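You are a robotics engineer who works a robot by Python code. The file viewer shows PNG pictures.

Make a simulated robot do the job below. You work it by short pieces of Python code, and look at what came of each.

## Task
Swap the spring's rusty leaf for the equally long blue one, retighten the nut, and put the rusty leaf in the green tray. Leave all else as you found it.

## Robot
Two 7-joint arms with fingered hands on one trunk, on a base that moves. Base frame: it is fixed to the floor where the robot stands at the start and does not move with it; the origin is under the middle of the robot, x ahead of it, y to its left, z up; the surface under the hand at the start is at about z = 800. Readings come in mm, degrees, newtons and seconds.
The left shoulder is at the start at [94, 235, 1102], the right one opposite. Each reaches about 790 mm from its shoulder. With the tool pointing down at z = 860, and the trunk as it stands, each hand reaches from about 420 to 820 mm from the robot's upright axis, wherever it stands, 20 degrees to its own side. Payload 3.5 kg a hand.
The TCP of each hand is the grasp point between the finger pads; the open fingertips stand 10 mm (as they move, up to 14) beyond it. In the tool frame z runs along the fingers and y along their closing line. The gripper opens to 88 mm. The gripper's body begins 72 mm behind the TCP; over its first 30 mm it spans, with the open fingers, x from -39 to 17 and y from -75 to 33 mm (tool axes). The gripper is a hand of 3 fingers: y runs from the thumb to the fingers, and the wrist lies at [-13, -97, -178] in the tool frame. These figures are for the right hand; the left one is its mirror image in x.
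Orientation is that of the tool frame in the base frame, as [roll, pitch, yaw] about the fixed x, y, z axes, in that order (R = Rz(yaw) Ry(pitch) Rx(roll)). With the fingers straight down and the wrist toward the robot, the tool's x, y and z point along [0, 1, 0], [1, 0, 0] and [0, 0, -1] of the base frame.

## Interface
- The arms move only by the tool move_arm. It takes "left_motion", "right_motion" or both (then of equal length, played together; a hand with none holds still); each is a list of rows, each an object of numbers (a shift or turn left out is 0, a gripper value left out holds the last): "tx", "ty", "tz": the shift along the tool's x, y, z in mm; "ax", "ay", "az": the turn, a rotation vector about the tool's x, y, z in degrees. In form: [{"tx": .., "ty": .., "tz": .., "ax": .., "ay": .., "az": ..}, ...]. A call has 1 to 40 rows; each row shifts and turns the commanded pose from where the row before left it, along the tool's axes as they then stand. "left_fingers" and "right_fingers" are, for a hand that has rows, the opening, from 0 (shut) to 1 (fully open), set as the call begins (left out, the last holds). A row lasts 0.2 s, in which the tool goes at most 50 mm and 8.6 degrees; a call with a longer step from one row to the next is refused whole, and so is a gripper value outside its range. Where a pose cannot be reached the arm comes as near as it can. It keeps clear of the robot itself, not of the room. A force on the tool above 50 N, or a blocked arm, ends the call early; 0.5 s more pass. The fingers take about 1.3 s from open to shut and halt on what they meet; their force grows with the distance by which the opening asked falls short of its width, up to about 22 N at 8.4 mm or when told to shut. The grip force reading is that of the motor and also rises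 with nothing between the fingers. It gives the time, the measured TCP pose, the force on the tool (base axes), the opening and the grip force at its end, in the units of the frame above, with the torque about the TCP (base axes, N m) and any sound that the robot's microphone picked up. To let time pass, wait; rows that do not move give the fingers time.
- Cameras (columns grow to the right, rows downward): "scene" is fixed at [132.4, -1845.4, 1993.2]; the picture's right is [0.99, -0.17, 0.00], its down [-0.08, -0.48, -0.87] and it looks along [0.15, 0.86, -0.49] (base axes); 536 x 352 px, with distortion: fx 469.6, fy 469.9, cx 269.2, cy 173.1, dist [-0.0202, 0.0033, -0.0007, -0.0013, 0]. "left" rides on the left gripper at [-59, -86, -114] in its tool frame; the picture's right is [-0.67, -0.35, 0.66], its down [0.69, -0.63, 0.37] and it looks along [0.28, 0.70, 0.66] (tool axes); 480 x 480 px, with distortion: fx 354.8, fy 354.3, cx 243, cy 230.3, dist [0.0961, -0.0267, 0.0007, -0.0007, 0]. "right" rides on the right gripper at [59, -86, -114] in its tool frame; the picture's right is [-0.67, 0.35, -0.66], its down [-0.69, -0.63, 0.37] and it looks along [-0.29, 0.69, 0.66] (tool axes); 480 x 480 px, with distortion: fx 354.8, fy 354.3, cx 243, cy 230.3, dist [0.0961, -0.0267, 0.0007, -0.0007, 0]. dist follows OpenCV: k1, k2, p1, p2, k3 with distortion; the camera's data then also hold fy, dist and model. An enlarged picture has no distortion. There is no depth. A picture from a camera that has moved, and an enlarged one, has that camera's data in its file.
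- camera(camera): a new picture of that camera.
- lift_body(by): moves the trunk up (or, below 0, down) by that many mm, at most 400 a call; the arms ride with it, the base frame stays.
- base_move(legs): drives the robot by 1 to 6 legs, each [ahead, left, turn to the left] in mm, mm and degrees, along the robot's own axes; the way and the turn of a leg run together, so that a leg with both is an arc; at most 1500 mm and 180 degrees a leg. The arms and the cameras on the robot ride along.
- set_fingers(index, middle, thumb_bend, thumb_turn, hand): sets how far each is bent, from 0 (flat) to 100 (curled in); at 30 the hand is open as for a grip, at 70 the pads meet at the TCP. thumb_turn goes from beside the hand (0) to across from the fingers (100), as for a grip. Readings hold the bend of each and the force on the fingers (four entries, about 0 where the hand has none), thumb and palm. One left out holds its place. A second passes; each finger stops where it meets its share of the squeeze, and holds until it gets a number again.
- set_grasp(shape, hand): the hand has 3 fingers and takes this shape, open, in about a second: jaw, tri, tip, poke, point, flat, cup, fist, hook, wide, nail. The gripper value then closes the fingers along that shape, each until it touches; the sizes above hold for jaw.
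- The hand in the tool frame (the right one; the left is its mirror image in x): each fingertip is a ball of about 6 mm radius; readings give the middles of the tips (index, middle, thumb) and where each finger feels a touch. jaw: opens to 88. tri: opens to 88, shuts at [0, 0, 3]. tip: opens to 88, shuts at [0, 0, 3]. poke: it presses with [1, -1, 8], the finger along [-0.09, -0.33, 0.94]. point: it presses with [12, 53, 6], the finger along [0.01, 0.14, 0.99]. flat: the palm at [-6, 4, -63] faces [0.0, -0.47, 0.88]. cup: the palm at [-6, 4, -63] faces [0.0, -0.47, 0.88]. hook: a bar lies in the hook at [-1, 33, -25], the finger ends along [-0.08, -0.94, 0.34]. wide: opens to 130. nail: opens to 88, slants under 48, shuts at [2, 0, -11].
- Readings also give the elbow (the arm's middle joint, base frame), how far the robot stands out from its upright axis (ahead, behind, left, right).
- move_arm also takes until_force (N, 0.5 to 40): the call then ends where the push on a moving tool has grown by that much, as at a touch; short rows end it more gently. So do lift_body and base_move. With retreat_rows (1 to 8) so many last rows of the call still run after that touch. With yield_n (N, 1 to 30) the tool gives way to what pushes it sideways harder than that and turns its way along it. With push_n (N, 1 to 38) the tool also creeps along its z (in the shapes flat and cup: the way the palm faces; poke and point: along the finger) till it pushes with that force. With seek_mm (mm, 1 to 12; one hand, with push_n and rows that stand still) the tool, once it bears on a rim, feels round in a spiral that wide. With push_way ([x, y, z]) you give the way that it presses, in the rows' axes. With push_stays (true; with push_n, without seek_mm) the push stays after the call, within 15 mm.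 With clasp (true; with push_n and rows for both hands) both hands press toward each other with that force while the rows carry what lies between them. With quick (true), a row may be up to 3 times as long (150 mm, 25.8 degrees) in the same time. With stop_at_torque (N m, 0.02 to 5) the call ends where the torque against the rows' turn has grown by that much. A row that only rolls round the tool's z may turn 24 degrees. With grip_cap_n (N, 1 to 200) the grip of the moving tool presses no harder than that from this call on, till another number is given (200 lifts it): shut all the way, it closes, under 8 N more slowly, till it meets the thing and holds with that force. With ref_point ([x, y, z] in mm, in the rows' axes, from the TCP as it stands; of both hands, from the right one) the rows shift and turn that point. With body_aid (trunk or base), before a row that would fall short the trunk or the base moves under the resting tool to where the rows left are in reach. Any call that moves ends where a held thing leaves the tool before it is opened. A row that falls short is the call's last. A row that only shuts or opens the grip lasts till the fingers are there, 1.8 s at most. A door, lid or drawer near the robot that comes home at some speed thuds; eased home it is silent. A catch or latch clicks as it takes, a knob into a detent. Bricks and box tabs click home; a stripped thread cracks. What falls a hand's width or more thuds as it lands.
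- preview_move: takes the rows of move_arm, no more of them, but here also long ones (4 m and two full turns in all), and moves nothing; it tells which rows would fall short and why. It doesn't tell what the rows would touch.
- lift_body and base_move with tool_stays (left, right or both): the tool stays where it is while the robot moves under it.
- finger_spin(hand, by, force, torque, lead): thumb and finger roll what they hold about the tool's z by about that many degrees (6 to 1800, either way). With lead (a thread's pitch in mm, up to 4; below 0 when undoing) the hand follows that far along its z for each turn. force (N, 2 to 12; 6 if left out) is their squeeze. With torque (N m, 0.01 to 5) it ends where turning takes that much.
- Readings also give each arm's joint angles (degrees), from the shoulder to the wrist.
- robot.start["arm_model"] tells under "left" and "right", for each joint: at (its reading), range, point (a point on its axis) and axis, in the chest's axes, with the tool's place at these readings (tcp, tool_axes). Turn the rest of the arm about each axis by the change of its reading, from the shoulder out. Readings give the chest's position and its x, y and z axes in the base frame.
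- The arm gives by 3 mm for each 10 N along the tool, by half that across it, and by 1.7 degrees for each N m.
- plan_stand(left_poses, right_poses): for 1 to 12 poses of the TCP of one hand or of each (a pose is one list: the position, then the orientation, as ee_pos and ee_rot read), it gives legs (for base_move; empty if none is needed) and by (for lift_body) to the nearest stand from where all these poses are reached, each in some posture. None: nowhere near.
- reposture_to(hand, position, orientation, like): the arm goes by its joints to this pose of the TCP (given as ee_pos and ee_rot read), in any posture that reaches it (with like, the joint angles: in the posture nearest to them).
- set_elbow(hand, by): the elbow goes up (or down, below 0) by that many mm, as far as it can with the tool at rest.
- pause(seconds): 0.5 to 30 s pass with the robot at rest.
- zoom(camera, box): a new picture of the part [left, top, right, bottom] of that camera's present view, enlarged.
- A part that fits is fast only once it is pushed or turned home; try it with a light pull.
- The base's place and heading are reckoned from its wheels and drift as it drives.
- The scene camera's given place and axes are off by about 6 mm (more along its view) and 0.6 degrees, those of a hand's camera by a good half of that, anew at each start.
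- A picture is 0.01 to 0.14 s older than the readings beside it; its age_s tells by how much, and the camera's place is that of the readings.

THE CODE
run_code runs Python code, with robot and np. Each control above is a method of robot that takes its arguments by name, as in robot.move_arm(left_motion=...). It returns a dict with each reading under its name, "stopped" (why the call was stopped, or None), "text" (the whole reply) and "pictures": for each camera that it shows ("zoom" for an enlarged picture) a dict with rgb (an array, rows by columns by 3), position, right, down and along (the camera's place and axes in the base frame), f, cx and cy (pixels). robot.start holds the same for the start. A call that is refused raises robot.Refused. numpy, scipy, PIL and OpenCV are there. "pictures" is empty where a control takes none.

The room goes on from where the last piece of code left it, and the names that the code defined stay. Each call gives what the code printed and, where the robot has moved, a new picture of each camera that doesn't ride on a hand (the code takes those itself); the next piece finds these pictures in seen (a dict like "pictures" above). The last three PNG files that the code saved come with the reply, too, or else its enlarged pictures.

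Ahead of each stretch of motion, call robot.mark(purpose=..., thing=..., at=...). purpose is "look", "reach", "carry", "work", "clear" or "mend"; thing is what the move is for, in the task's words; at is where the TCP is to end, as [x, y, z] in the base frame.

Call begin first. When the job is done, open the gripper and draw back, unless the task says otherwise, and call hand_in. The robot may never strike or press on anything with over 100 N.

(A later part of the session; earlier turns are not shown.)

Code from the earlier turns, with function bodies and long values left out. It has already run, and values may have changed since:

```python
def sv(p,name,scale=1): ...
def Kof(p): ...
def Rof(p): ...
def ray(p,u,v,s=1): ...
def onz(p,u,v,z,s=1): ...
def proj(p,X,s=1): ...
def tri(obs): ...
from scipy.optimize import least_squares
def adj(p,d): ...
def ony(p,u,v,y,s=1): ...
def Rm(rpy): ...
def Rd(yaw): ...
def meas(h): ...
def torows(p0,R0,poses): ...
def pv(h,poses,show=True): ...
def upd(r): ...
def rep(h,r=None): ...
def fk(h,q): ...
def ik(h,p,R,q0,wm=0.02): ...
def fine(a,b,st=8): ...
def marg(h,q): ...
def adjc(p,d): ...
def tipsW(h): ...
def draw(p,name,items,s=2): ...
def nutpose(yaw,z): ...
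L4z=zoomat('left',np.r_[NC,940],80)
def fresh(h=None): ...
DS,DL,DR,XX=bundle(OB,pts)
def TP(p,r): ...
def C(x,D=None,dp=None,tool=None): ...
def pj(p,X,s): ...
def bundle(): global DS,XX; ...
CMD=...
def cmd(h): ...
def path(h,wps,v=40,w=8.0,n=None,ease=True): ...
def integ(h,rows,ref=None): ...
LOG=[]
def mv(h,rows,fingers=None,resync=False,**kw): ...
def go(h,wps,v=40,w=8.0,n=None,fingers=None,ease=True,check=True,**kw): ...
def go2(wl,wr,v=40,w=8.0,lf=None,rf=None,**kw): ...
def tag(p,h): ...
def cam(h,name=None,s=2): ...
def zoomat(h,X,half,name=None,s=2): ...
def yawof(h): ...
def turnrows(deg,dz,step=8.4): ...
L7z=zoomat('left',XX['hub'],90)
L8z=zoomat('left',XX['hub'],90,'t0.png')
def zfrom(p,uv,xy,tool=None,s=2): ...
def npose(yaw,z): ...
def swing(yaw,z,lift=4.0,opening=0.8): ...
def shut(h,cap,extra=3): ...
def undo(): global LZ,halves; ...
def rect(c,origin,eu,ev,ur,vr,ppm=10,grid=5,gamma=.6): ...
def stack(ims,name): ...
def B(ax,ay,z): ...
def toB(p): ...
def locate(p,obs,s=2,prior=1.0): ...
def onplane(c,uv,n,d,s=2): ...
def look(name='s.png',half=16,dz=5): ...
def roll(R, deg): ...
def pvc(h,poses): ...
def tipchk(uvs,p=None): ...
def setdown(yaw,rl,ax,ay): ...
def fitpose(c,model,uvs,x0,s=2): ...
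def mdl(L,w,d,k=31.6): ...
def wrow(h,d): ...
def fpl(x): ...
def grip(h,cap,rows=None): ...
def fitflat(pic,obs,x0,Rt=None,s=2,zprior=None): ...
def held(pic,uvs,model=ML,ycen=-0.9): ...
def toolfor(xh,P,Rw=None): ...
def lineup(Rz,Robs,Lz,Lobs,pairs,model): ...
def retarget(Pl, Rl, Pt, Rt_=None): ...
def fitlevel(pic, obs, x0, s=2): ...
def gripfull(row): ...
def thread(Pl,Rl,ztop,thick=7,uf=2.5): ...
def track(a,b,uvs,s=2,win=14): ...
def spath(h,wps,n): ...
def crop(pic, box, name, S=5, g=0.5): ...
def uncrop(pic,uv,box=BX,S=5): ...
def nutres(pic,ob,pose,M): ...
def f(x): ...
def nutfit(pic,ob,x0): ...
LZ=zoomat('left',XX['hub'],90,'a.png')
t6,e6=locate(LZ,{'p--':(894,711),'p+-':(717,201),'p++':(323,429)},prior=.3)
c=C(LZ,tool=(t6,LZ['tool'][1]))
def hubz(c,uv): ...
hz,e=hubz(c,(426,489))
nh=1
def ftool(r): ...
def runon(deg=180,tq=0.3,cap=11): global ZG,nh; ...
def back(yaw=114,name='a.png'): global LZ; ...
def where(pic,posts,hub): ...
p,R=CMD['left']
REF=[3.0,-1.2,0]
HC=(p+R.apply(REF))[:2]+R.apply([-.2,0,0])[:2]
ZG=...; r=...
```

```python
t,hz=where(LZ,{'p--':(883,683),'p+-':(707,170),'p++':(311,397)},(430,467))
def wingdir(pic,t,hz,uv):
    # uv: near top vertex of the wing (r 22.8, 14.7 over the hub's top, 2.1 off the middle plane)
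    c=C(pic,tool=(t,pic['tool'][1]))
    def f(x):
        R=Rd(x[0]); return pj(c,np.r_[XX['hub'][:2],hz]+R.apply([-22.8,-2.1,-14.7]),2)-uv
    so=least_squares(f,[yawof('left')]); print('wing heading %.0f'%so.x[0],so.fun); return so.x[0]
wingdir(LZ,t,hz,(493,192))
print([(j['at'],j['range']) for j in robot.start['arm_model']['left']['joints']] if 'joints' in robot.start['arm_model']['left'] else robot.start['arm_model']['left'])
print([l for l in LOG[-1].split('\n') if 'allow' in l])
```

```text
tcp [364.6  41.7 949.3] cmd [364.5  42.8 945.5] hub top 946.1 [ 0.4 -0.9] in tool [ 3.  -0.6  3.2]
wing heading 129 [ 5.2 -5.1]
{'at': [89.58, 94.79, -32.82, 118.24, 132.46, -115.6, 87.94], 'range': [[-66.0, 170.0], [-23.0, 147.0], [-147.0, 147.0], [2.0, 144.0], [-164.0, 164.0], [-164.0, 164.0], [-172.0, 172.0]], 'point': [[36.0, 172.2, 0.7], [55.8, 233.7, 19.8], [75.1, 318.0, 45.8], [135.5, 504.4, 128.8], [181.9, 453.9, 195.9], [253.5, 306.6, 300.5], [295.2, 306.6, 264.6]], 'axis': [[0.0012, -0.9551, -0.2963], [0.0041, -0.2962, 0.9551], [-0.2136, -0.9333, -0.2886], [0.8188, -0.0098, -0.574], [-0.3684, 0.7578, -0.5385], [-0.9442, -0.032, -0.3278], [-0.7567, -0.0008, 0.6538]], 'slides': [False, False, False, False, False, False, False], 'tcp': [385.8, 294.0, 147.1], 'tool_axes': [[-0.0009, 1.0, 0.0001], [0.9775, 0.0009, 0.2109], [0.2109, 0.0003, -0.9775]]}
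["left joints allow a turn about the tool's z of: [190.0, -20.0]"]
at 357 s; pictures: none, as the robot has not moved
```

```python
def shut(h,cap,extra=3,row=None):
    r=mv(h,[row or {}],fingers=0.0,grip_cap_n=cap)
    for i in range(extra):
        ff=r[h+'_finger forces']
        if ff[4]>0.35*min(cap,15) and ff[0]+ff[1]>0.35*min(cap,15): break
        r=fresh(h)
    print('   tips',r[h+'_fingertips'],'touch',r.get(h+'_touch')); return r
def runon(deg=180,tq=0.3,cap=11,row=None):
    global nh,ZG
    r=shut('left',cap,row=row); print('  F tool at grip',ftool(r))
    assert r['left_finger forces'][4]>3 and r['left_width']<16
    rows=turnrows(-deg,-0.8*deg/180)
    t=robot.preview_move(left_motion=rows)['text']; assert 'every row is in reach' in t,t
    r=mv('left',rows,ref_point=REF,stop_at_torque=tq); nh+=1; ZG=CMD['left'][0][2]
    print('half',nh,'F tool',ftool(r),r['left_fingertips'],r.get('left_touch')); return r
def back(yaw=114,name='a.png',zmin=930):
    global LZ
    r=swing(yaw,max(ZG,zmin),lift=3.0)
    LZ=zoomat('left',XX['hub'],90,name); LZ['cmd']=CMD['left']; return r
for i in range(2):
    robot.mark(purpose='work',thing='wing nut',at=list(npose(-66,946-i)[0]))
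    r=runon(row=dict(tz=1.6) if i==0 else None)
    if r['stopped']: break
    ZG-=0.4
    robot.mark(purpose='work',thing='wing nut',at=list(npose(116,946-i)[0]))
    r=back(116,name='ab'[i]+'.png')
    if r['stopped']: break
S52=zoomat('scene',XX['hub'],14,'c.png')
```

```text
left t 357.6 stop None pos [366.0, 43.2, 947.7] rot [-179.9, 0.3, 114.1] F [-0.4, -1.0, 0.4] T [-0.01, 0.0, 0.01] w 64.4 g 0.1 ff [0.0, 0.0, 0.0, 0.0, 0.0, 0.0]
   meas-cmd [1.5 0.4 3.8] [0.1 0.  0.1] joints [138.0, 22.6, -103.7, 111.3, 116.7, -93.1, 165.4]
left t 358.1 stop None pos [366.0, 43.2, 947.8] rot [-179.9, 0.3, 113.9] F [0.3, 0.4, -0.3] T [0.04, -0.02, 0.02] w 52.1 g 0.1 ff [0.1, 0.0, 0.0, 0.0, 0.1, 0.0]
left t 358.7 stop None pos [366.0, 43.2, 947.8] rot [-179.9, 0.3, 113.9] F [-0.1, 0.4, -0.7] T [-0.01, 0.0, 0.0] w 35.5 g 0.2 ff [0.0, 0.0, 0.1, 0.1, 0.0, 0.0]
left t 359.2 stop None pos [366.5, 43.6, 947.9] rot [-179.9, 0.3, 113.9] F [1.7, 1.6, -1.1] T [-0.03, 0.02, 0.02] w 16.2 g 0.2 ff [0.5, 1.3, 0.1, 0.1, 0.0, 0.1]
   tips [[-5.3, 11.1, 3.6], [8.9, 9.4, 4.3], [-0.2, -21.3, 2.3]] touch [[-2.3, 7.7, 3.8], [6.5, 7.1, 3.8], None]
  F tool at grip [-0.2  0.  -0.2]
Traceback (most recent call last):
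  File "code136", line 22, in <module>
    r=runon(row=dict(tz=1.6) if i==0 else None)
  File "code136", line 11, in runon
    assert r['left_finger forces'][4]>3 and r['left_width']<16
           ^^^^^^^^^^^^^^^^^^^^^^^^^^^^^^^^^^^^^^^^^^^^^^^^^^^
AssertionError
at 359 s; pictures: scene
```

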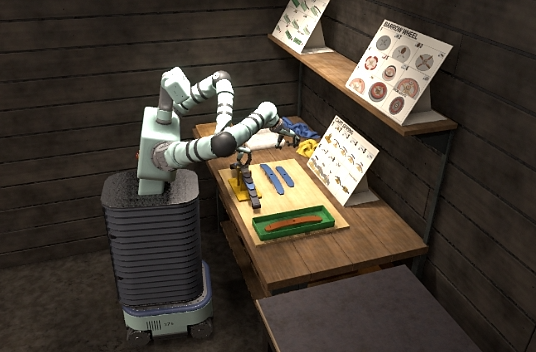

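```python
def runon(deg=180,tq=0.3,cap=11,close=True):
    global nh,ZG
    r=shut('left',cap) if close else fresh('left')
    print('  F tool at grip',ftool(r))
    assert r['left_finger forces'][4]>3 and r['left_width']<16
    rows=turnrows(-deg,-0.8*deg/180)
    t=robot.preview_move(left_motion=rows)['text']; assert 'every row is in reach' in t,t
    r=mv('left',rows,ref_point=REF,stop_at_torque=tq); nh+=1; ZG=CMD['left'][0][2]
    print('half',nh,'F tool',ftool(r),r['left_fingertips'],r.get('left_touch')); return r
for i in range(2):
    robot.mark(purpose='work',thing='wing nut',at=list(npose(-66,946-i)[0]))
    r=runon(close=i>0)
    if r['stopped']: break
    ZG-=0.4
    robot.mark(purpose='work',thing='wing nut',at=list(npose(116,946-i)[0]))
    r=back(116,name='ab'[i]+'.png')
    if r['stopped']: break
S52=zoomat('scene',XX['hub'],14,'c.png')
```

```text
left t 359.8 stop None pos [365.9, 43.0, 948.0] rot [-179.9, 0.3, 113.9] F [0.8, -0.7, -0.3] T [0.01, -0.04, 0.01] w 7.9 g 8.1 ff [3.2, 0.9, 0.0, 0.0, 2.2, 0.0]
  F tool at grip [-0.2  1.2 -0.4]
Traceback (most recent call last):
  File "code137", line 12, in <module>
    r=runon(close=i>0)
  File "code137", line 5, in runon
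    assert r['left_finger forces'][4]>3 and r['left_width']<16
           ^^^^^^^^^^^^^^^^^^^^^^^^^^^^^^^^^^^^^^^^^^^^^^^^^^^
AssertionError
at 360 s; pictures: scene
```

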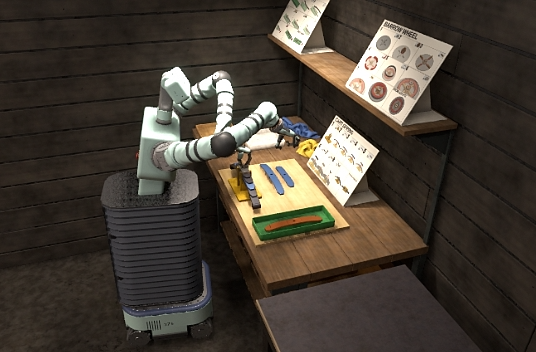

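```python
for i in range(2):
    robot.mark(purpose='work',thing='wing nut',at=list(npose(-66,946-i)[0]))
    r=runon(close=i>0)
    if r['stopped']: break
    ZG-=0.4
    robot.mark(purpose='work',thing='wing nut',at=list(npose(116,946-i)[0]))
    r=back(116,name='ab'[i]+'.png')
    if r['stopped']: break
S52=zoomat('scene',XX['hub'],14,'c.png')
```

```text
left t 360.3 stop None pos [366.4, 43.4, 947.6] rot [-179.9, 0.3, 114.2] F [1.7, 1.5, -0.2] T [0.02, -0.03, 0.02] w 9.2 g 7.8 ff [7.2, 2.3, 0.0, 0.0, 7.3, 0.0]
  F tool at grip [-0.4  1.9  0. ]
left t 365.3 stop None pos [360.1, 47.4, 946.8] rot [179.8, -0.5, -65.6] F [1.4, -2.5, 0.0] T [-0.01, 0.03, 0.05] w 9.2 g 8.6 ff [6.5, 2.9, 0.1, 0.0, 8.1, 0.1]
   meas-cmd [0.2 0.1 3.7] [-0.1  0.   0.4] joints [98.9, 29.9, -70.4, 84.2, 159.6, -104.1, -49.0]
half 5 F tool [ 2.9 -0.3  0. ] [[-5.6, 5.8, 4.3], [9.4, 9.6, 3.2], [-0.8, -15.3, 1.5]] [[-5.0, 3.8, 4.3], [7.5, 7.3, 3.7], [-0.5, -10.7, 1.9]]
left t 370.6 stop None pos [364.6, 43.0, 947.0] rot [180.0, 0.3, 116.5] F [-0.3, 1.0, -0.1] T [0.02, 0.01, 0.01] w 73.1 g 0.2 ff [0.1, 0.1, 0.1, 0.1, 0.0, 0.0]
   meas-cmd [0.  0.2 4.3] [ 0.1 -0.1  0.5] joints [140.0, 21.1, -105.8, 110.2, 118.4, -90.9, 166.2]
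left t 374.4 stop None pos [363.7, 42.8, 945.9] rot [180.0, 0.3, 116.4] F [-0.1, 0.2, 0.4] T [0.01, -0.01, -0.02] w 12.1 g 7.7 ff [4.1, 4.1, 0.0, 0.0, 7.1, 0.0]
   meas-cmd [-0.9 -0.   3.2] [ 0.1 -0.1  0.4] joints [140.0, 21.0, -105.8, 110.3, 118.3, -90.9, 166.2]
   tips [[-4.8, 9.6, 2.8], [9.2, 10.7, 2.2], [-0.4, -12.7, 2.7]] touch [[-1.6, 8.4, 2.5], [7.0, 7.8, 3.0], [-0.1, -9.0, 3.5]]
  F tool at grip [0.3 0.5 0. ]
left t 379.4 stop None pos [361.5, 47.0, 946.3] rot [179.5, -0.1, -63.6] F [4.4, 0.9, -0.2] T [0.0, 0.02, 0.05] w 11.1 g 11.5 ff [4.8, 4.4, 0.1, 0.1, 11.5, 0.0]
   meas-cmd [ 1.7 -0.2  4.5] [0.1 0.5 0.4] joints [99.6, 30.6, -72.0, 84.4, 159.6, -101.4, -49.5]
half 6 F tool [ 1.1 -4.3  0.2] [[-5.7, 9.1, 3.0], [9.6, 10.3, 4.0], [-0.9, -13.6, 3.6]] [[-5.6, 5.9, 2.3], [6.2, 7.0, 3.0], [0.2, -10.0, 2.9]]
left t 385.3 stop None pos [364.7, 42.9, 945.7] rot [-180.0, 0.3, 116.4] F [0.3, -0.1, -0.2] T [0.02, 0.01, 0.0] w 68.7 g 0.1 ff [0.1, 0.1, 0.1, 0.1, 0.0, 0.0]
   meas-cmd [0.1 0.1 4.3] [ 0.1 -0.1  0.4] joints [140.5, 20.6, -106.7, 110.1, 118.1, -89.6, 165.6]
at 385 s; pictures: scene, a.png, b.png, c.png
```

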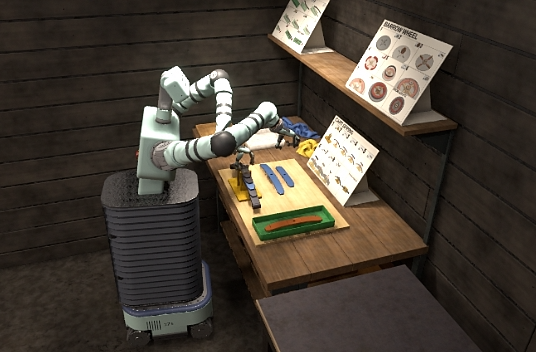

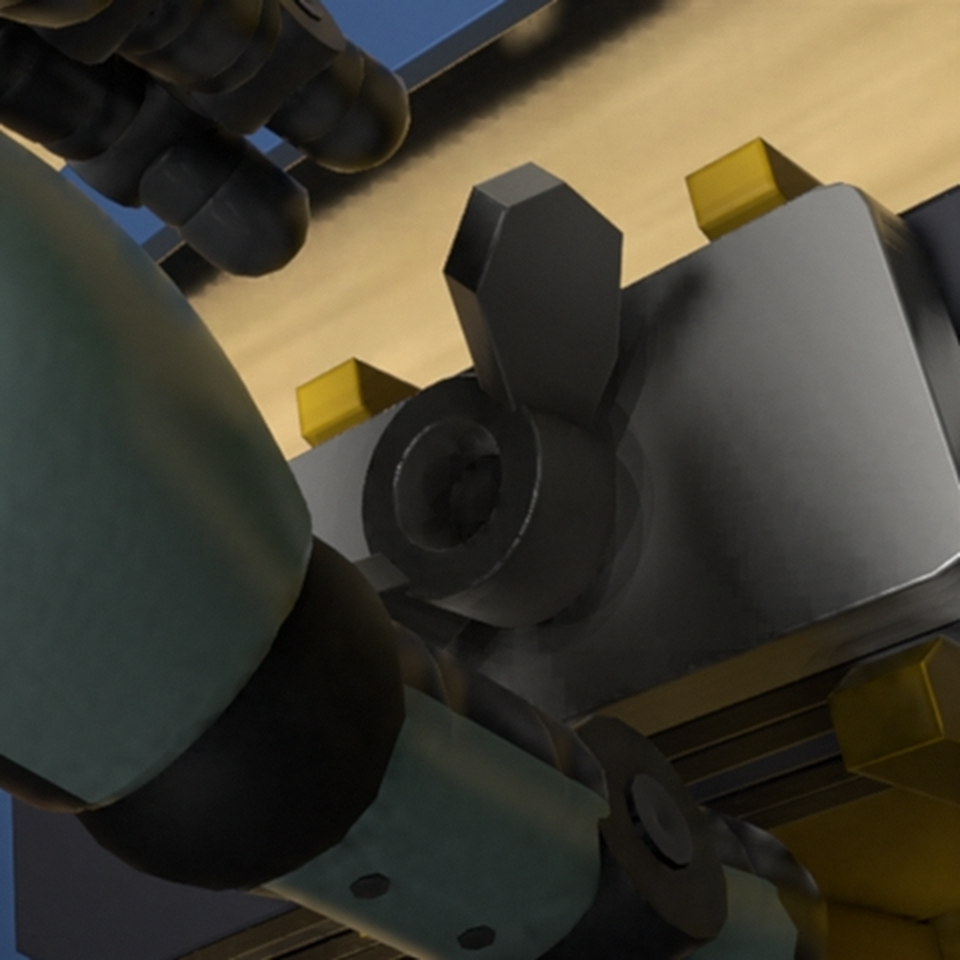

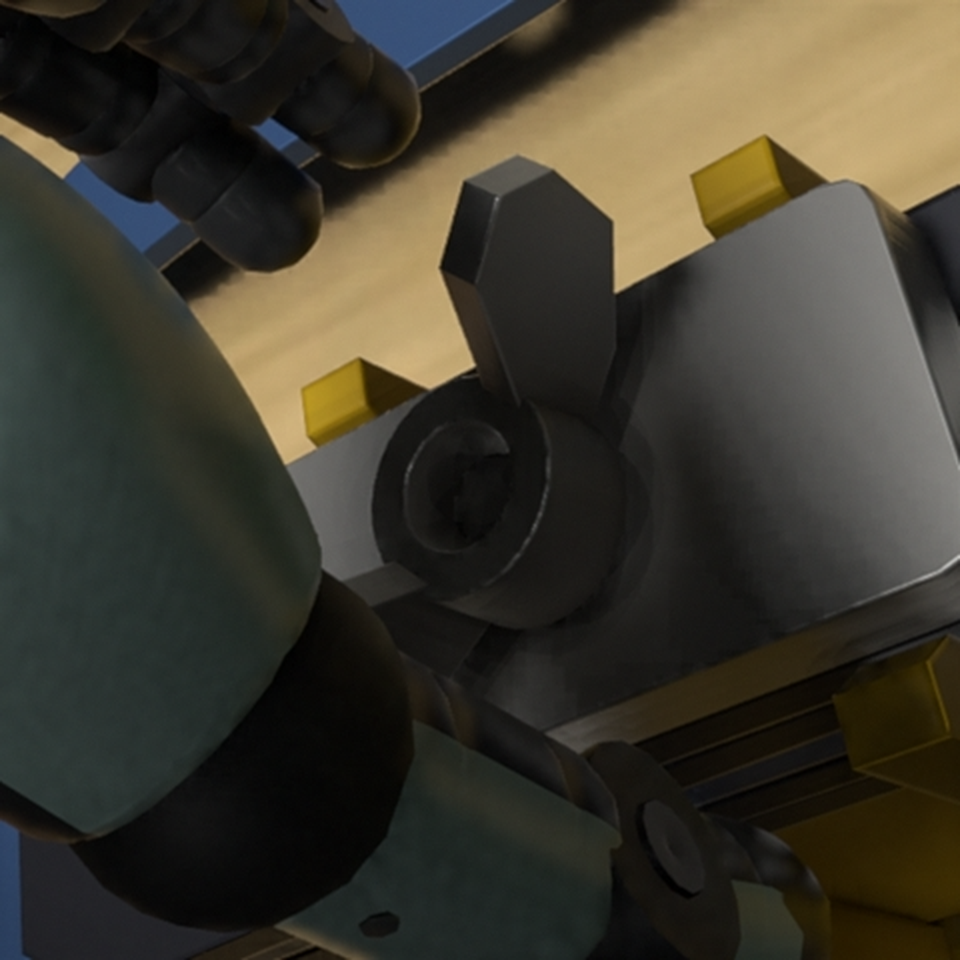

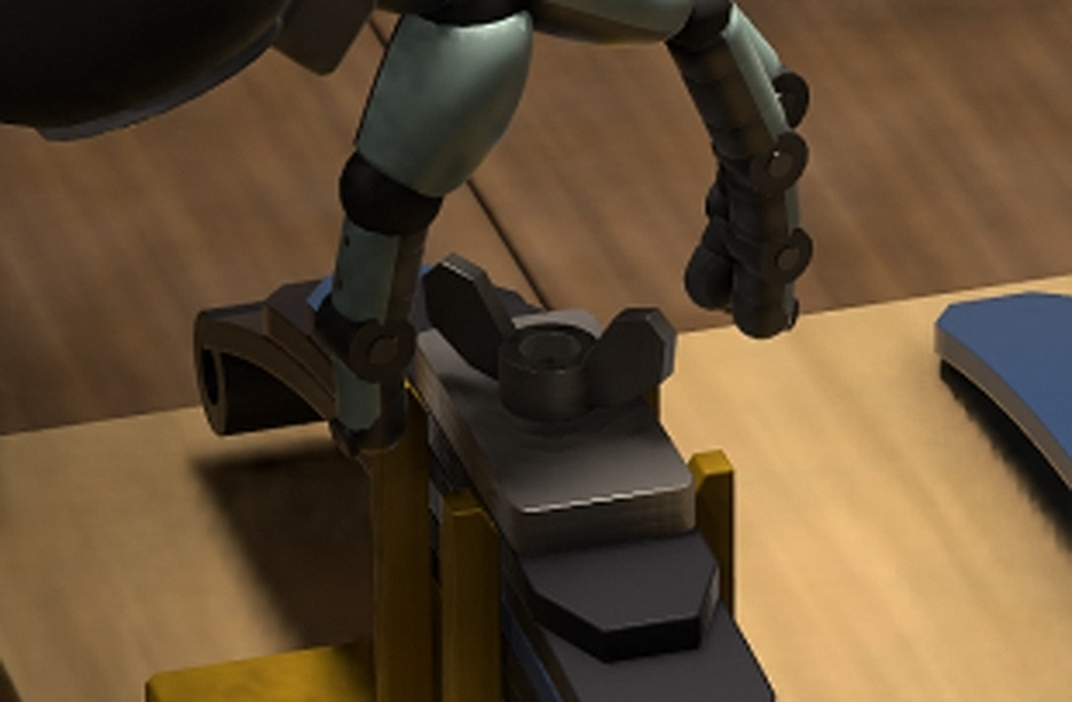

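```python
t,hz=where(LZ,{'p--':(894,713),'p+-':(741,186),'p++':(337,401)},(459,486))
wingdir(LZ,t,hz,(498,197))
for d in (185,190,195,200,210):
    print(d,robot.preview_move(left_motion=turnrows(-d,-.8))['text'][:120])
```

```text
tcp [364.5  41.4 947.3] cmd [364.6  42.8 941.4] hub top 944.6 [ 0.7 -1.8] in tool [ 3.2 -0.3  2.7]
wing heading 139 [  7.5 -10.5]
185 every row is in reach
left fingertips at the last pose, as now bent (base frame): [[325.0, 33.0, 943.0], [330.0, 20.0, 9
190 every row is in reach
left fingertips at the last pose, as now bent (base frame): [[324.0, 36.0, 943.0], [328.0, 23.0, 9
195 every row is in reach
left fingertips at the last pose, as now bent (base frame): [[324.0, 40.0, 943.0], [327.0, 26.0, 9
200 every row is in reach
left fingertips at the last pose, as now bent (base frame): [[324.0, 43.0, 943.0], [325.0, 29.0, 9
210 every row is in reach
left fingertips at the last pose, as now bent (base frame): [[324.0, 51.0, 943.0], [323.0, 37.0, 9
at 385 s; pictures: scene
```

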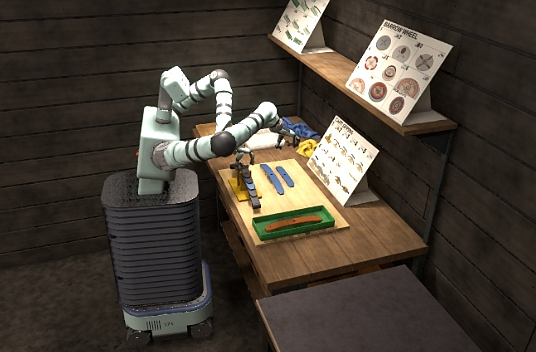

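```python
REF=[2.8,-1.0,0]; p,R=CMD['left']; HC=(p+R.apply(REF))[:2]
for i,d in enumerate((200,192)):
    robot.mark(purpose='work',thing='wing nut',at=list(npose(116-d,945-i)[0]))
    r=runon(d)
    if r['stopped']: break
    ZG-=0.6
    robot.mark(purpose='work',thing='wing nut',at=list(npose(116,944.5-i)[0]))
    r=back(116,name='ab'[i]+'.png')
    if r['stopped']: break
S53=zoomat('scene',XX['hub'],14,'c.png')
```

```text
left t 388.1 stop None pos [364.9, 43.3, 945.5] rot [179.9, 0.3, 116.3] F [1.1, 2.0, -0.3] T [-0.02, -0.01, -0.02] w 11.7 g 8.1 ff [5.6, 2.6, 0.0, 0.1, 6.9, 0.1]
   meas-cmd [0.3 0.5 4.1] [ 0.2 -0.2  0.3] joints [140.5, 20.6, -106.7, 110.1, 118.1, -89.7, 165.6]
   tips [[-5.1, 8.9, 3.1], [9.6, 11.6, 4.1], [0.3, -14.3, 2.2]] touch [[-5.6, 6.1, 3.4], [7.3, 6.7, 4.6], [0.1, -10.1, 1.8]]
  F tool at grip [-0.   0.3 -0.1]
left t 394.1 stop None pos [362.1, 47.0, 945.7] rot [-179.9, -0.4, -83.4] F [1.3, -2.2, 0.5] T [-0.02, 0.05, 0.04] w 12.1 g 9.0 ff [5.6, 2.4, 0.1, 0.0, 6.7, 0.1]
   meas-cmd [ 0.9 -0.6  5.2] [ 0.  -0.1  0.6] joints [140.5, 14.6, -133.8, 76.6, -21.7, 93.8, 13.5]
half 7 F tool [ 2.3 -1.1 -0.5] [[-5.1, 8.9, 3.1], [9.2, 10.5, 2.9], [0.3, -14.3, 2.2]] [[-6.6, 5.9, 2.9], [6.2, 7.0, 2.0], [-0.3, -9.7, 2.1]]
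left t 399.6 stop None pos [364.8, 42.9, 944.9] rot [179.7, 0.4, 116.6] F [-0.2, -0.4, 0.1] T [0.04, 0.0, 0.01] w 71.1 g 0.1 ff [0.1, 0.0, 0.1, 0.0, 0.0, 0.0]
   meas-cmd [0.2 0.1 5. ] [ 0.2 -0.4  0.6] joints [156.3, 13.3, -120.4, 109.7, 122.8, -66.7, 154.8]
left t 402.7 stop None pos [365.7, 42.2, 945.6] rot [179.7, 0.4, 116.6] F [3.4, -0.8, 0.0] T [0.04, -0.03, -0.03] w 8.5 g 11.2 ff [6.6, 6.0, 0.0, 0.1, 8.4, 0.1]
   meas-cmd [ 1.1 -0.6  5.7] [ 0.2 -0.4  0.6] joints [156.3, 13.3, -120.5, 109.7, 122.7, -66.6, 154.8]
   tips [[-6.1, 7.6, 3.1], [10.1, 10.7, 4.9], [-1.2, -13.4, 1.1]] touch [[-3.0, 5.7, 3.3], [7.5, 7.3, 3.8], [1.1, -8.6, 2.3]]
  F tool at grip [-0.3  0.7 -0.1]
left t 408.0 stop None pos [361.6, 50.7, 946.1] rot [-179.9, -0.3, -75.6] F [-0.8, 3.3, 0.6] T [-0.03, 0.02, 0.06] w 10.8 g 10.4 ff [6.3, 6.9, 0.0, 0.0, 10.7, 0.1]
   meas-cmd [0.8 3.3 7.1] [ 0.1 -0.1  0.4] joints [136.0, 20.4, -126.8, 79.5, -25.6, 87.5, 27.0]
half 8 F tool [-3.4 -0.  -0.6] [[-4.9, 7.6, 2.5], [10.1, 10.7, 4.9], [0.2, -13.0, 1.1]] [[-3.2, 3.9, 3.2], [8.4, 7.4, 4.1], [2.0, -10.0, 3.0]]
left t 413.3 stop None pos [365.4, 44.1, 946.0] rot [179.8, 0.4, 116.7] F [0.5, 0.3, 0.9] T [0.02, 0.0, -0.02] w 69.8 g 0.0 ff [0.0, 0.1, 0.0, 0.1, 0.0, 0.0]
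   meas-cmd [0.8 1.3 7.6] [ 0.1 -0.3  0.7] joints [156.2, 13.2, -120.7, 109.7, 122.6, -66.3, 154.8]
at 413 s; pictures: scene, a.png, b.png, c.png
```

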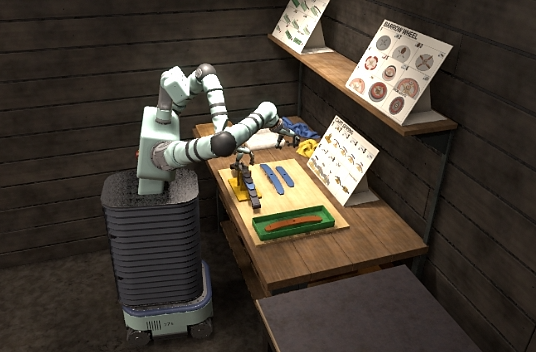

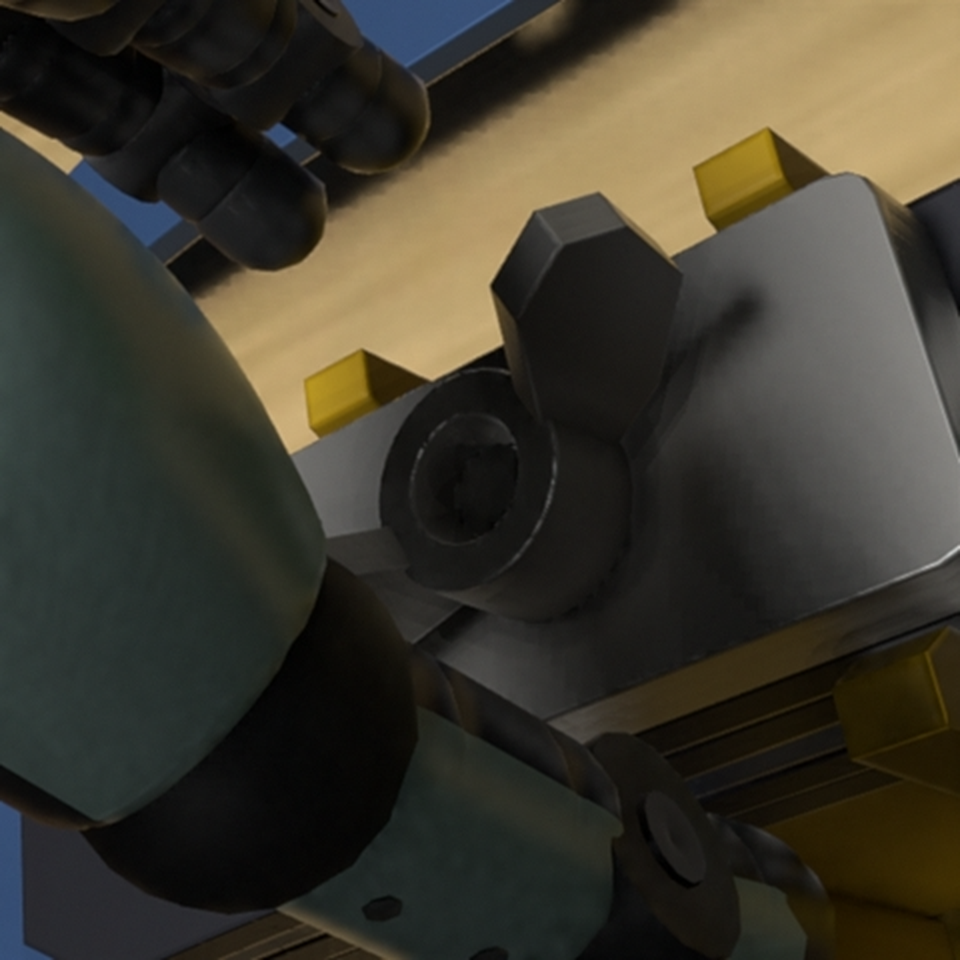

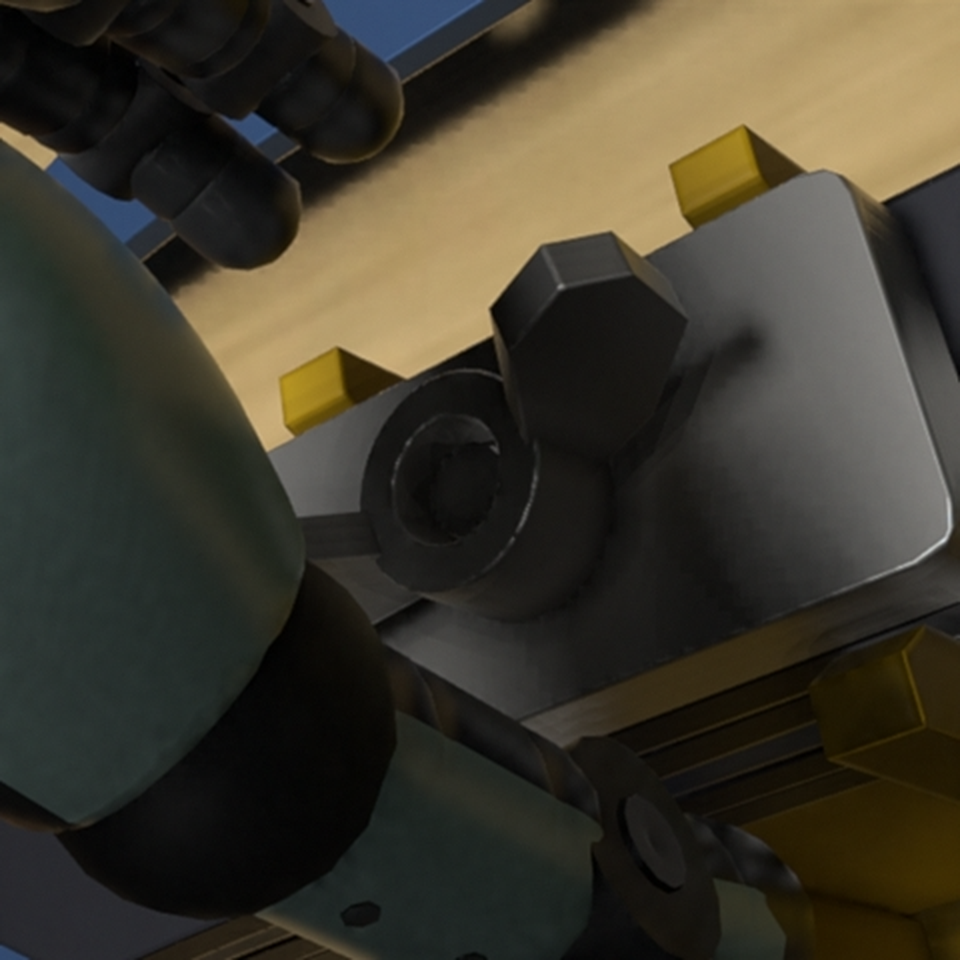

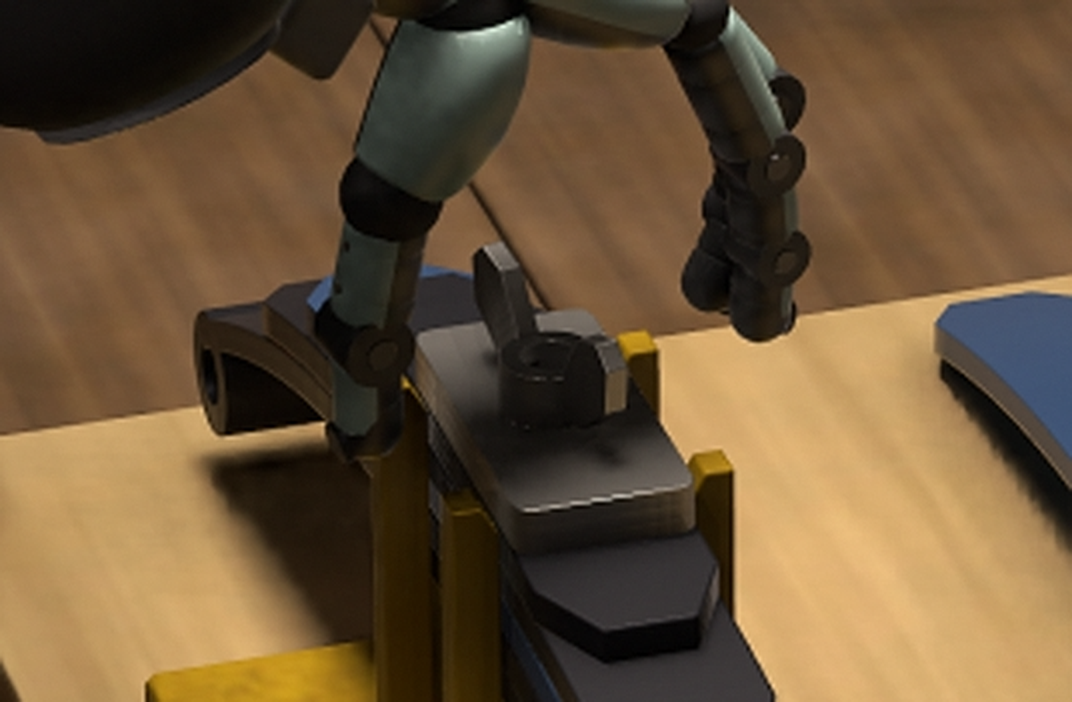

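```python
t,hz=where(LZ,{'p--':(871,706),'p+-':(718,178),'p++':(314,391)},(446,480))
wingdir(LZ,t,hz,(560,286))
for k in ('L4z','L5z','L6z','L7z','L8z'):
    z=globals()[k]; print(k,z['tool'][0],z['tool'][1].as_euler('xyz',degrees=True).round(0))
sv(L8z,'a.png',2)
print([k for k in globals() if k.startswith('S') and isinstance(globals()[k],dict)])
```

```text
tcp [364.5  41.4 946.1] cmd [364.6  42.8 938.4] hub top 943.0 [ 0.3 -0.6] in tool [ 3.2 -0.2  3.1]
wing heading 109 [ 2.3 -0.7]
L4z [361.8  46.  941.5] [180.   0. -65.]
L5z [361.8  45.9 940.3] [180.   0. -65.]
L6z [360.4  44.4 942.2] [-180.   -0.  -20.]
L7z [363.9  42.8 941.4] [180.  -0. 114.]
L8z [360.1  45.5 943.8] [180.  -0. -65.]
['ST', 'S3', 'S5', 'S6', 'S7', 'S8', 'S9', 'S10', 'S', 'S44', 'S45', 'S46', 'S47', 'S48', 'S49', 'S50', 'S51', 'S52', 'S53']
at 413 s; pictures: a.png
```

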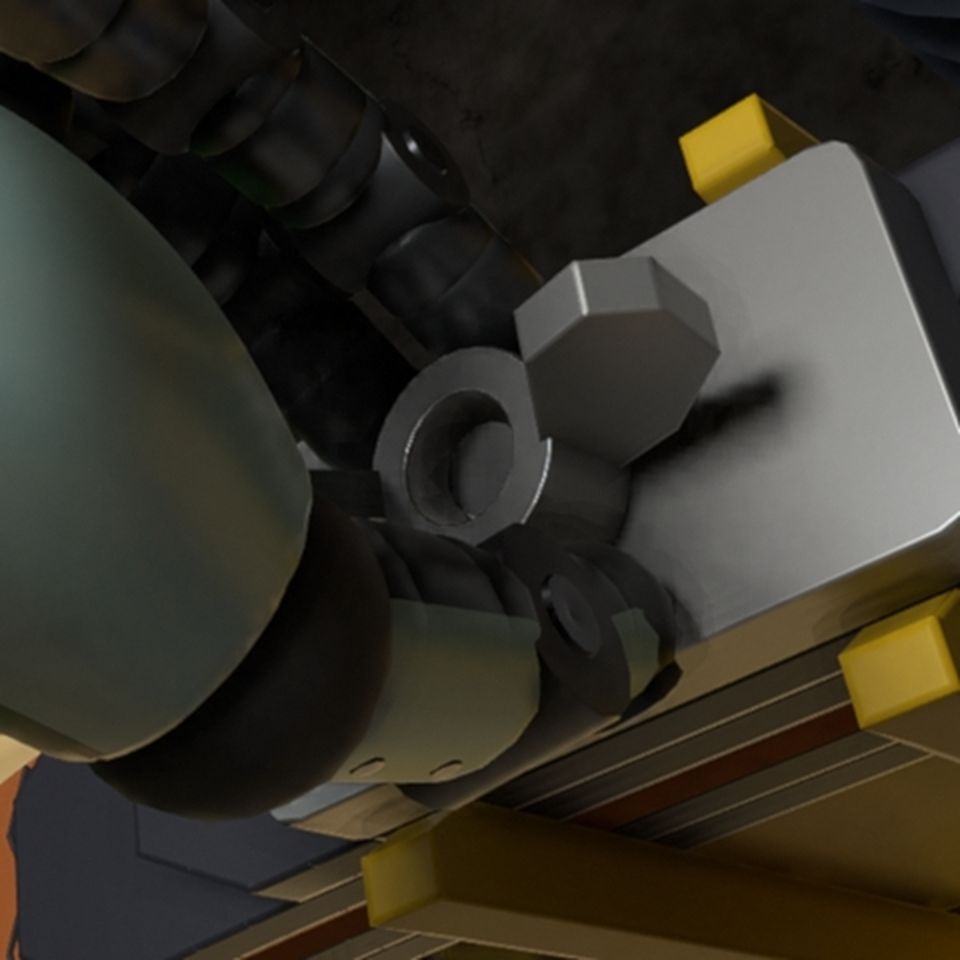

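```python
sv(L4z,'a.png',2); sv(L7z,'b.png',2)
for k in ['S3','S5','S6','S7','S8','S9','S10']:
    z=globals()[k]; print(k,z['f'],z['rgb'].shape)
```

```text
S3 2735.2 (351, 536, 3)
S5 4121.7 (351, 536, 3)
S6 3298.7 (351, 536, 3)
S7 4121.7 (351, 536, 3)
S8 2745.9 (351, 536, 3)
S9 1962.9 (351, 536, 3)
S10 5882.9 (351, 536, 3)
at 413 s; pictures: a.png, b.png
```

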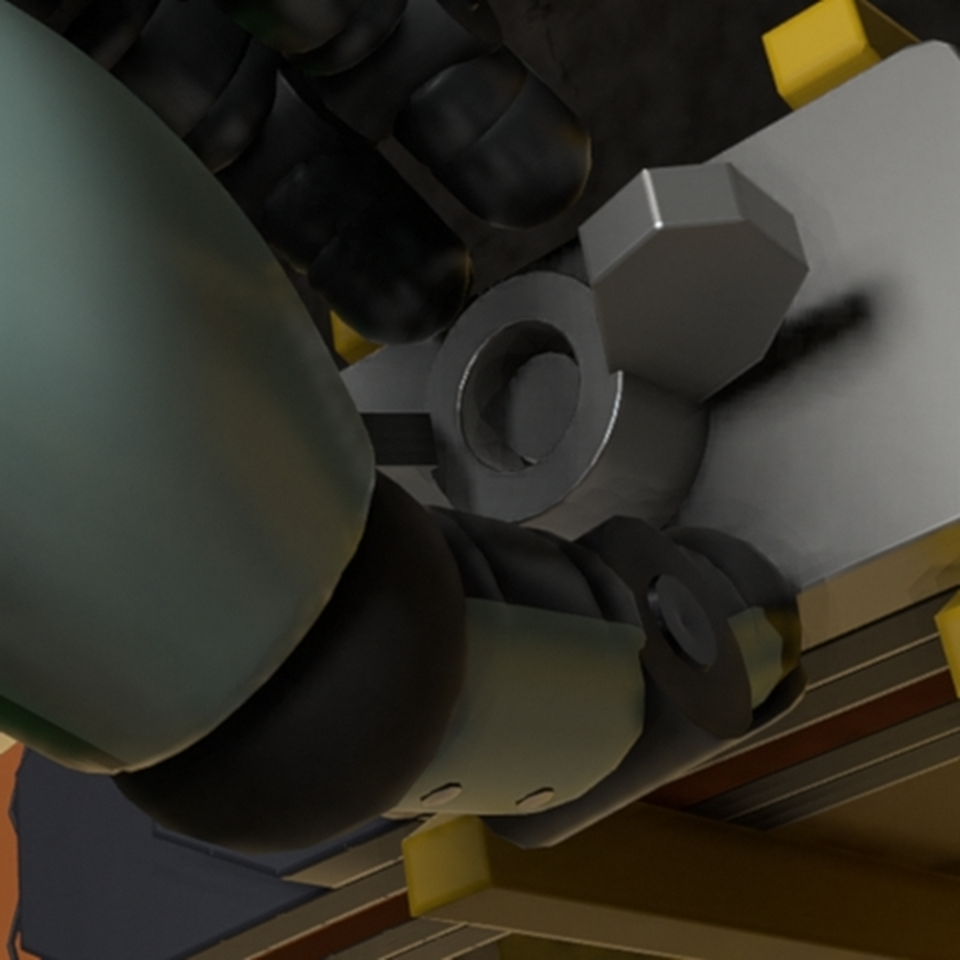

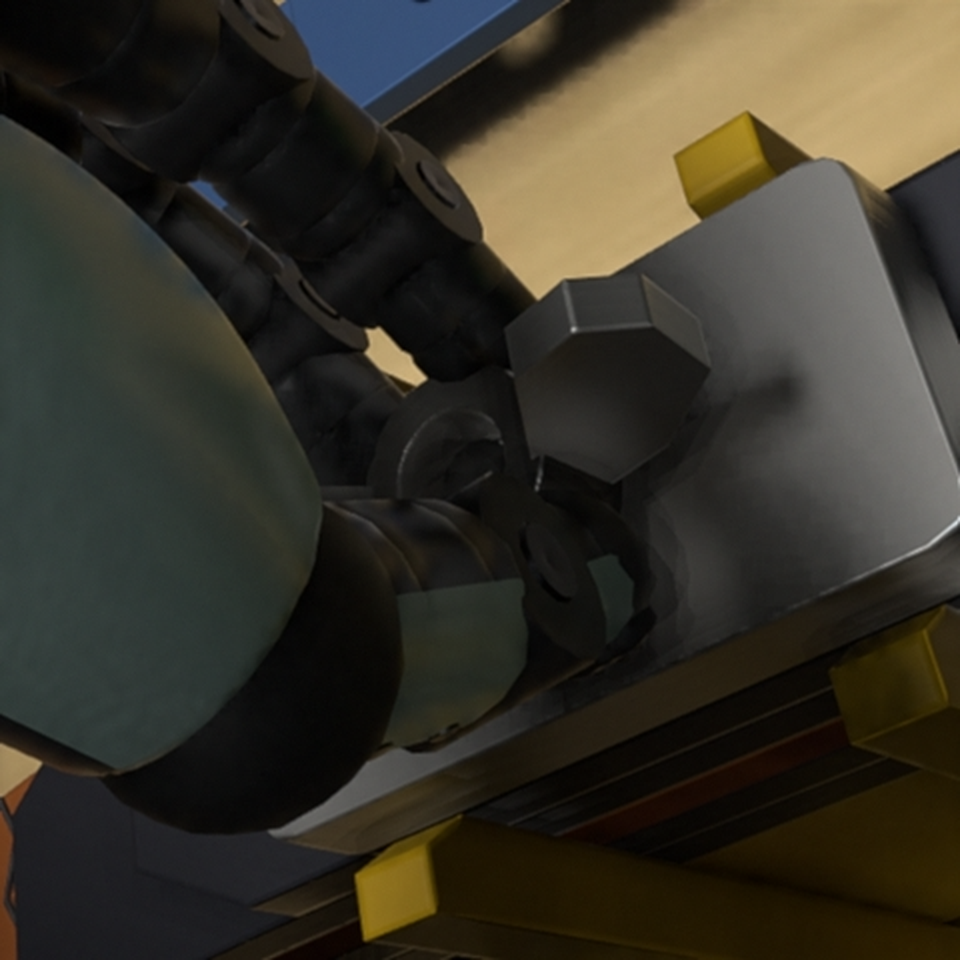

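```python
L7z['cmd']=L7z['tool']; L4z['cmd']=L4z['tool']; L8z['cmd']=L8z['tool']
t7,h7=where(L7z,{'p--':(889,681),'p+-':(723,162),'p-+':(398,896)},(450,476))
c=C(L7z,tool=(t7,L7z['tool'][1]))
def wing2(pic,t,uv,uv2):
    c=C(pic,tool=(t,pic['tool'][1]))
    def f(x):
        R=Rd(x[0]); P=np.r_[XX['hub'][:2],x[1]]
        return np.r_[pj(c,P+R.apply([-22.8,-2.1,-14.7]),2)-uv,pj(c,P+R.apply([-25.4,-2.1,-1.2]),2)-uv2]
    so=least_squares(f,[np.degrees(np.arctan2(*pic['tool'][1].apply([1,0,0])[1::-1])),942]); print('wing heading, hub top',so.x,so.fun); return so.x
wing2(L7z,t7,(574,329),(710,369))
wing2(LZ,t,(560,286),(687,320))
t4_,h4=where(L4z,{'p-+':(815,42),'p+-':(448,866)},(520,396)); wing2(L4z,t4_,(658,225),(809,266))
t8_,h8=where(L8z,{'p-+':(728,137),'p+-':(404,879),'p++':(898,671)},(459,458)); wing2(L8z,t8_,(585,312),(721,350))
```

```text
tcp [363.9  41.9 941.6] cmd [363.9  42.8 941.4] hub top 943.3 [ 1.4 -3.4] in tool [ 2.5  0.  -1.7]
wing heading, hub top [ 95.1 943.3] [-1.  -2.   1.4  1.8]
wing heading, hub top [108.8 943.4] [-0.7 -2.8  1.3  2.4]
tcp [361.3  46.3 940.4] cmd [361.8  46.  941.5] hub top 941.7 [-1.8  4.4] in tool [ 2.5 -0.5 -1.4]
wing heading, hub top [-81.6 941.6] [-0.7 -3.8  1.2  3.5]
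tcp [361.2  44.7 940.6] cmd [360.1  45.5 943.8] hub top 942.3 [-0.3  0.7] in tool [ 1.2 -1.3 -1.7]
wing heading, hub top [-84.3 942.3] [-1.1 -3.6  1.6  3.2]
at 413 s; pictures: none, as the robot has not moved
```

```python
st=[4.2]+[8.4]*12+[6]*9+[3.5]*17
rows=[dict(az=float(s),tz=float(0.6*s/sum(st))) for s in st]; print(sum(st),len(rows))
print(robot.preview_move(left_motion=[dict(tz=3)]+rows)['text'][:200])
robot.mark(purpose='work',thing='wing nut',at=[361.5,47.5,942])
r=mv('left',[dict(tz=1.5),dict(tz=1.5)]+[{}]*7,fingers=0.0,grip_cap_n=200)
for i in range(3):
    if r['left_finger forces'][4]>12: break
    r=fresh('left')
print(r['left_fingertips'],r.get('left_touch'),ftool(r))
L54z=zoomat('left',XX['hub'],90,'a.png')
```

```text
218.5 39
every row is in reach
left fingertips at the last pose, as now bent (base frame): [[326.0, 56.0, 939.0], [323.0, 42.0, 939.0], [406.0, 34.0, 940.0]]
left t 415.5 stop None pos [365.5, 43.3, 942.6] rot [179.9, 0.4, 116.5] F [0.1, -0.3, -0.1] T [-0.02, -0.02, -0.01] w 14.6 g 0.1 ff [0.2, 0.5, 0.0, 0.0, 0.1, 0.0]
   meas-cmd [0.9 0.5 7.2] [ 0.1 -0.2  0.5] joints [156.0, 12.9, -120.9, 109.7, 122.1, -66.0, 155.0]
left t 416.0 stop None pos [365.6, 42.9, 942.4] rot [179.9, 0.4, 116.5] F [0.7, -0.2, 0.7] T [0.01, -0.03, 0.04] w 10.3 g 15.8 ff [9.4, 6.3, 0.1, 0.0, 13.8, 0.0]
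[[-4.9, 8.1, 3.1], [8.2, 10.3, 4.6], [-0.6, -12.7, 2.3]] [[-3.6, 4.9, 2.8], [7.9, 6.7, 4.5], [0.1, -8.8, 2.6]] [-0.7  1.4 -0.9]
at 416 s; pictures: scene, a.png
```

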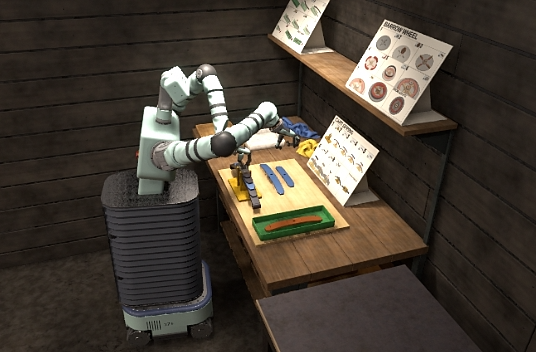

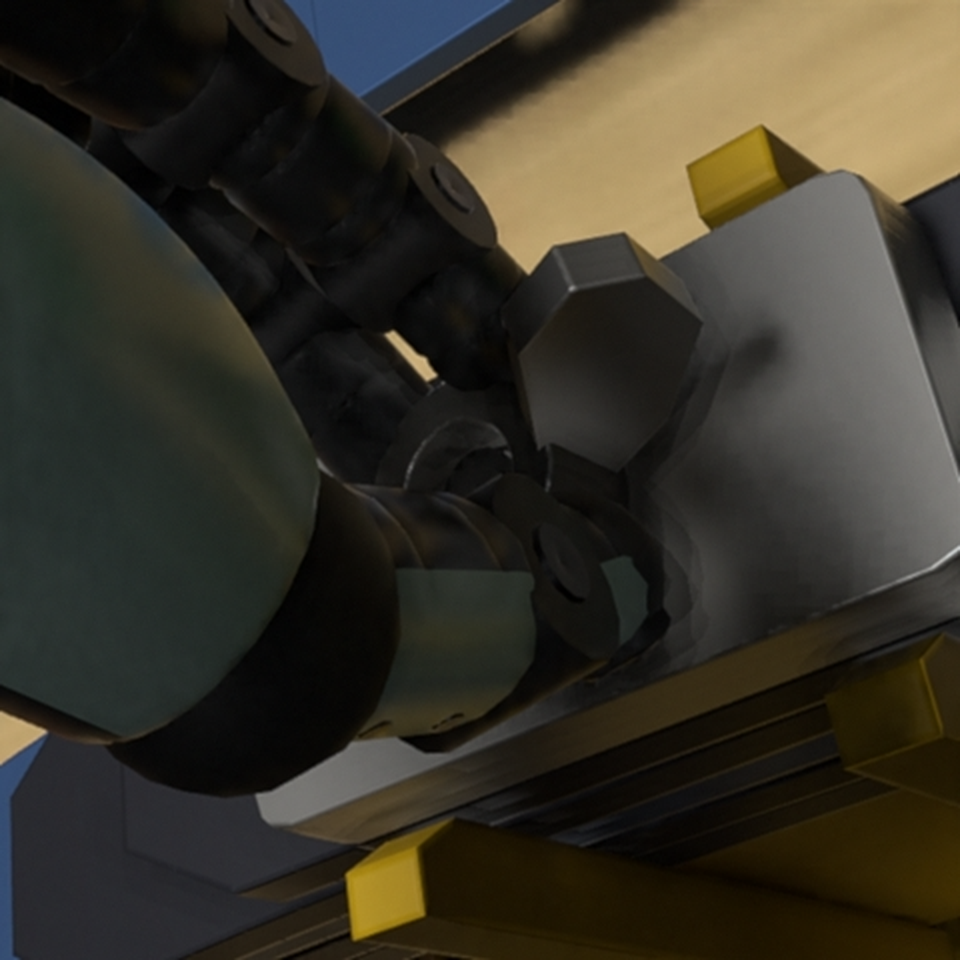

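```python
robot.mark(purpose='work',thing='wing nut',at=[362,48,942])
r=mv('left',rows,ref_point=REF,stop_at_torque=0.35); print(r['left_fingertips'],r.get('left_touch'),ftool(r))
L55z=zoomat('left',XX['hub'],100,'a.png'); L55z['cmd']=CMD['left']
S55=zoomat('scene',XX['hub'],14,'c.png')
```

```text
left t 424.1 stop None pos [358.1, 45.5, 941.3] rot [179.8, 0.0, -101.4] F [-11.1, -6.7, 0.2] T [0.05, -0.02, 0.16] w 0.2 g 21.7 ff [28.9, 0.1, 0.0, 0.0, 12.6, 0.1]
   meas-cmd [-4.  -2.3  6.5] [0.4 0.3 1.1] joints [135.4, 12.8, -125.6, 71.3, -40.9, 104.8, 2.9]
[[-2.5, 2.2, 2.5], [9.0, -5.3, -1.8], [-10.6, 10.8, -5.9]] [[-5.3, 12.5, -12.5], None, [-8.7, 6.7, -5.7]] [ 8.9  9.4 -0.2]
at 424 s; pictures: scene, a.png, c.png
```

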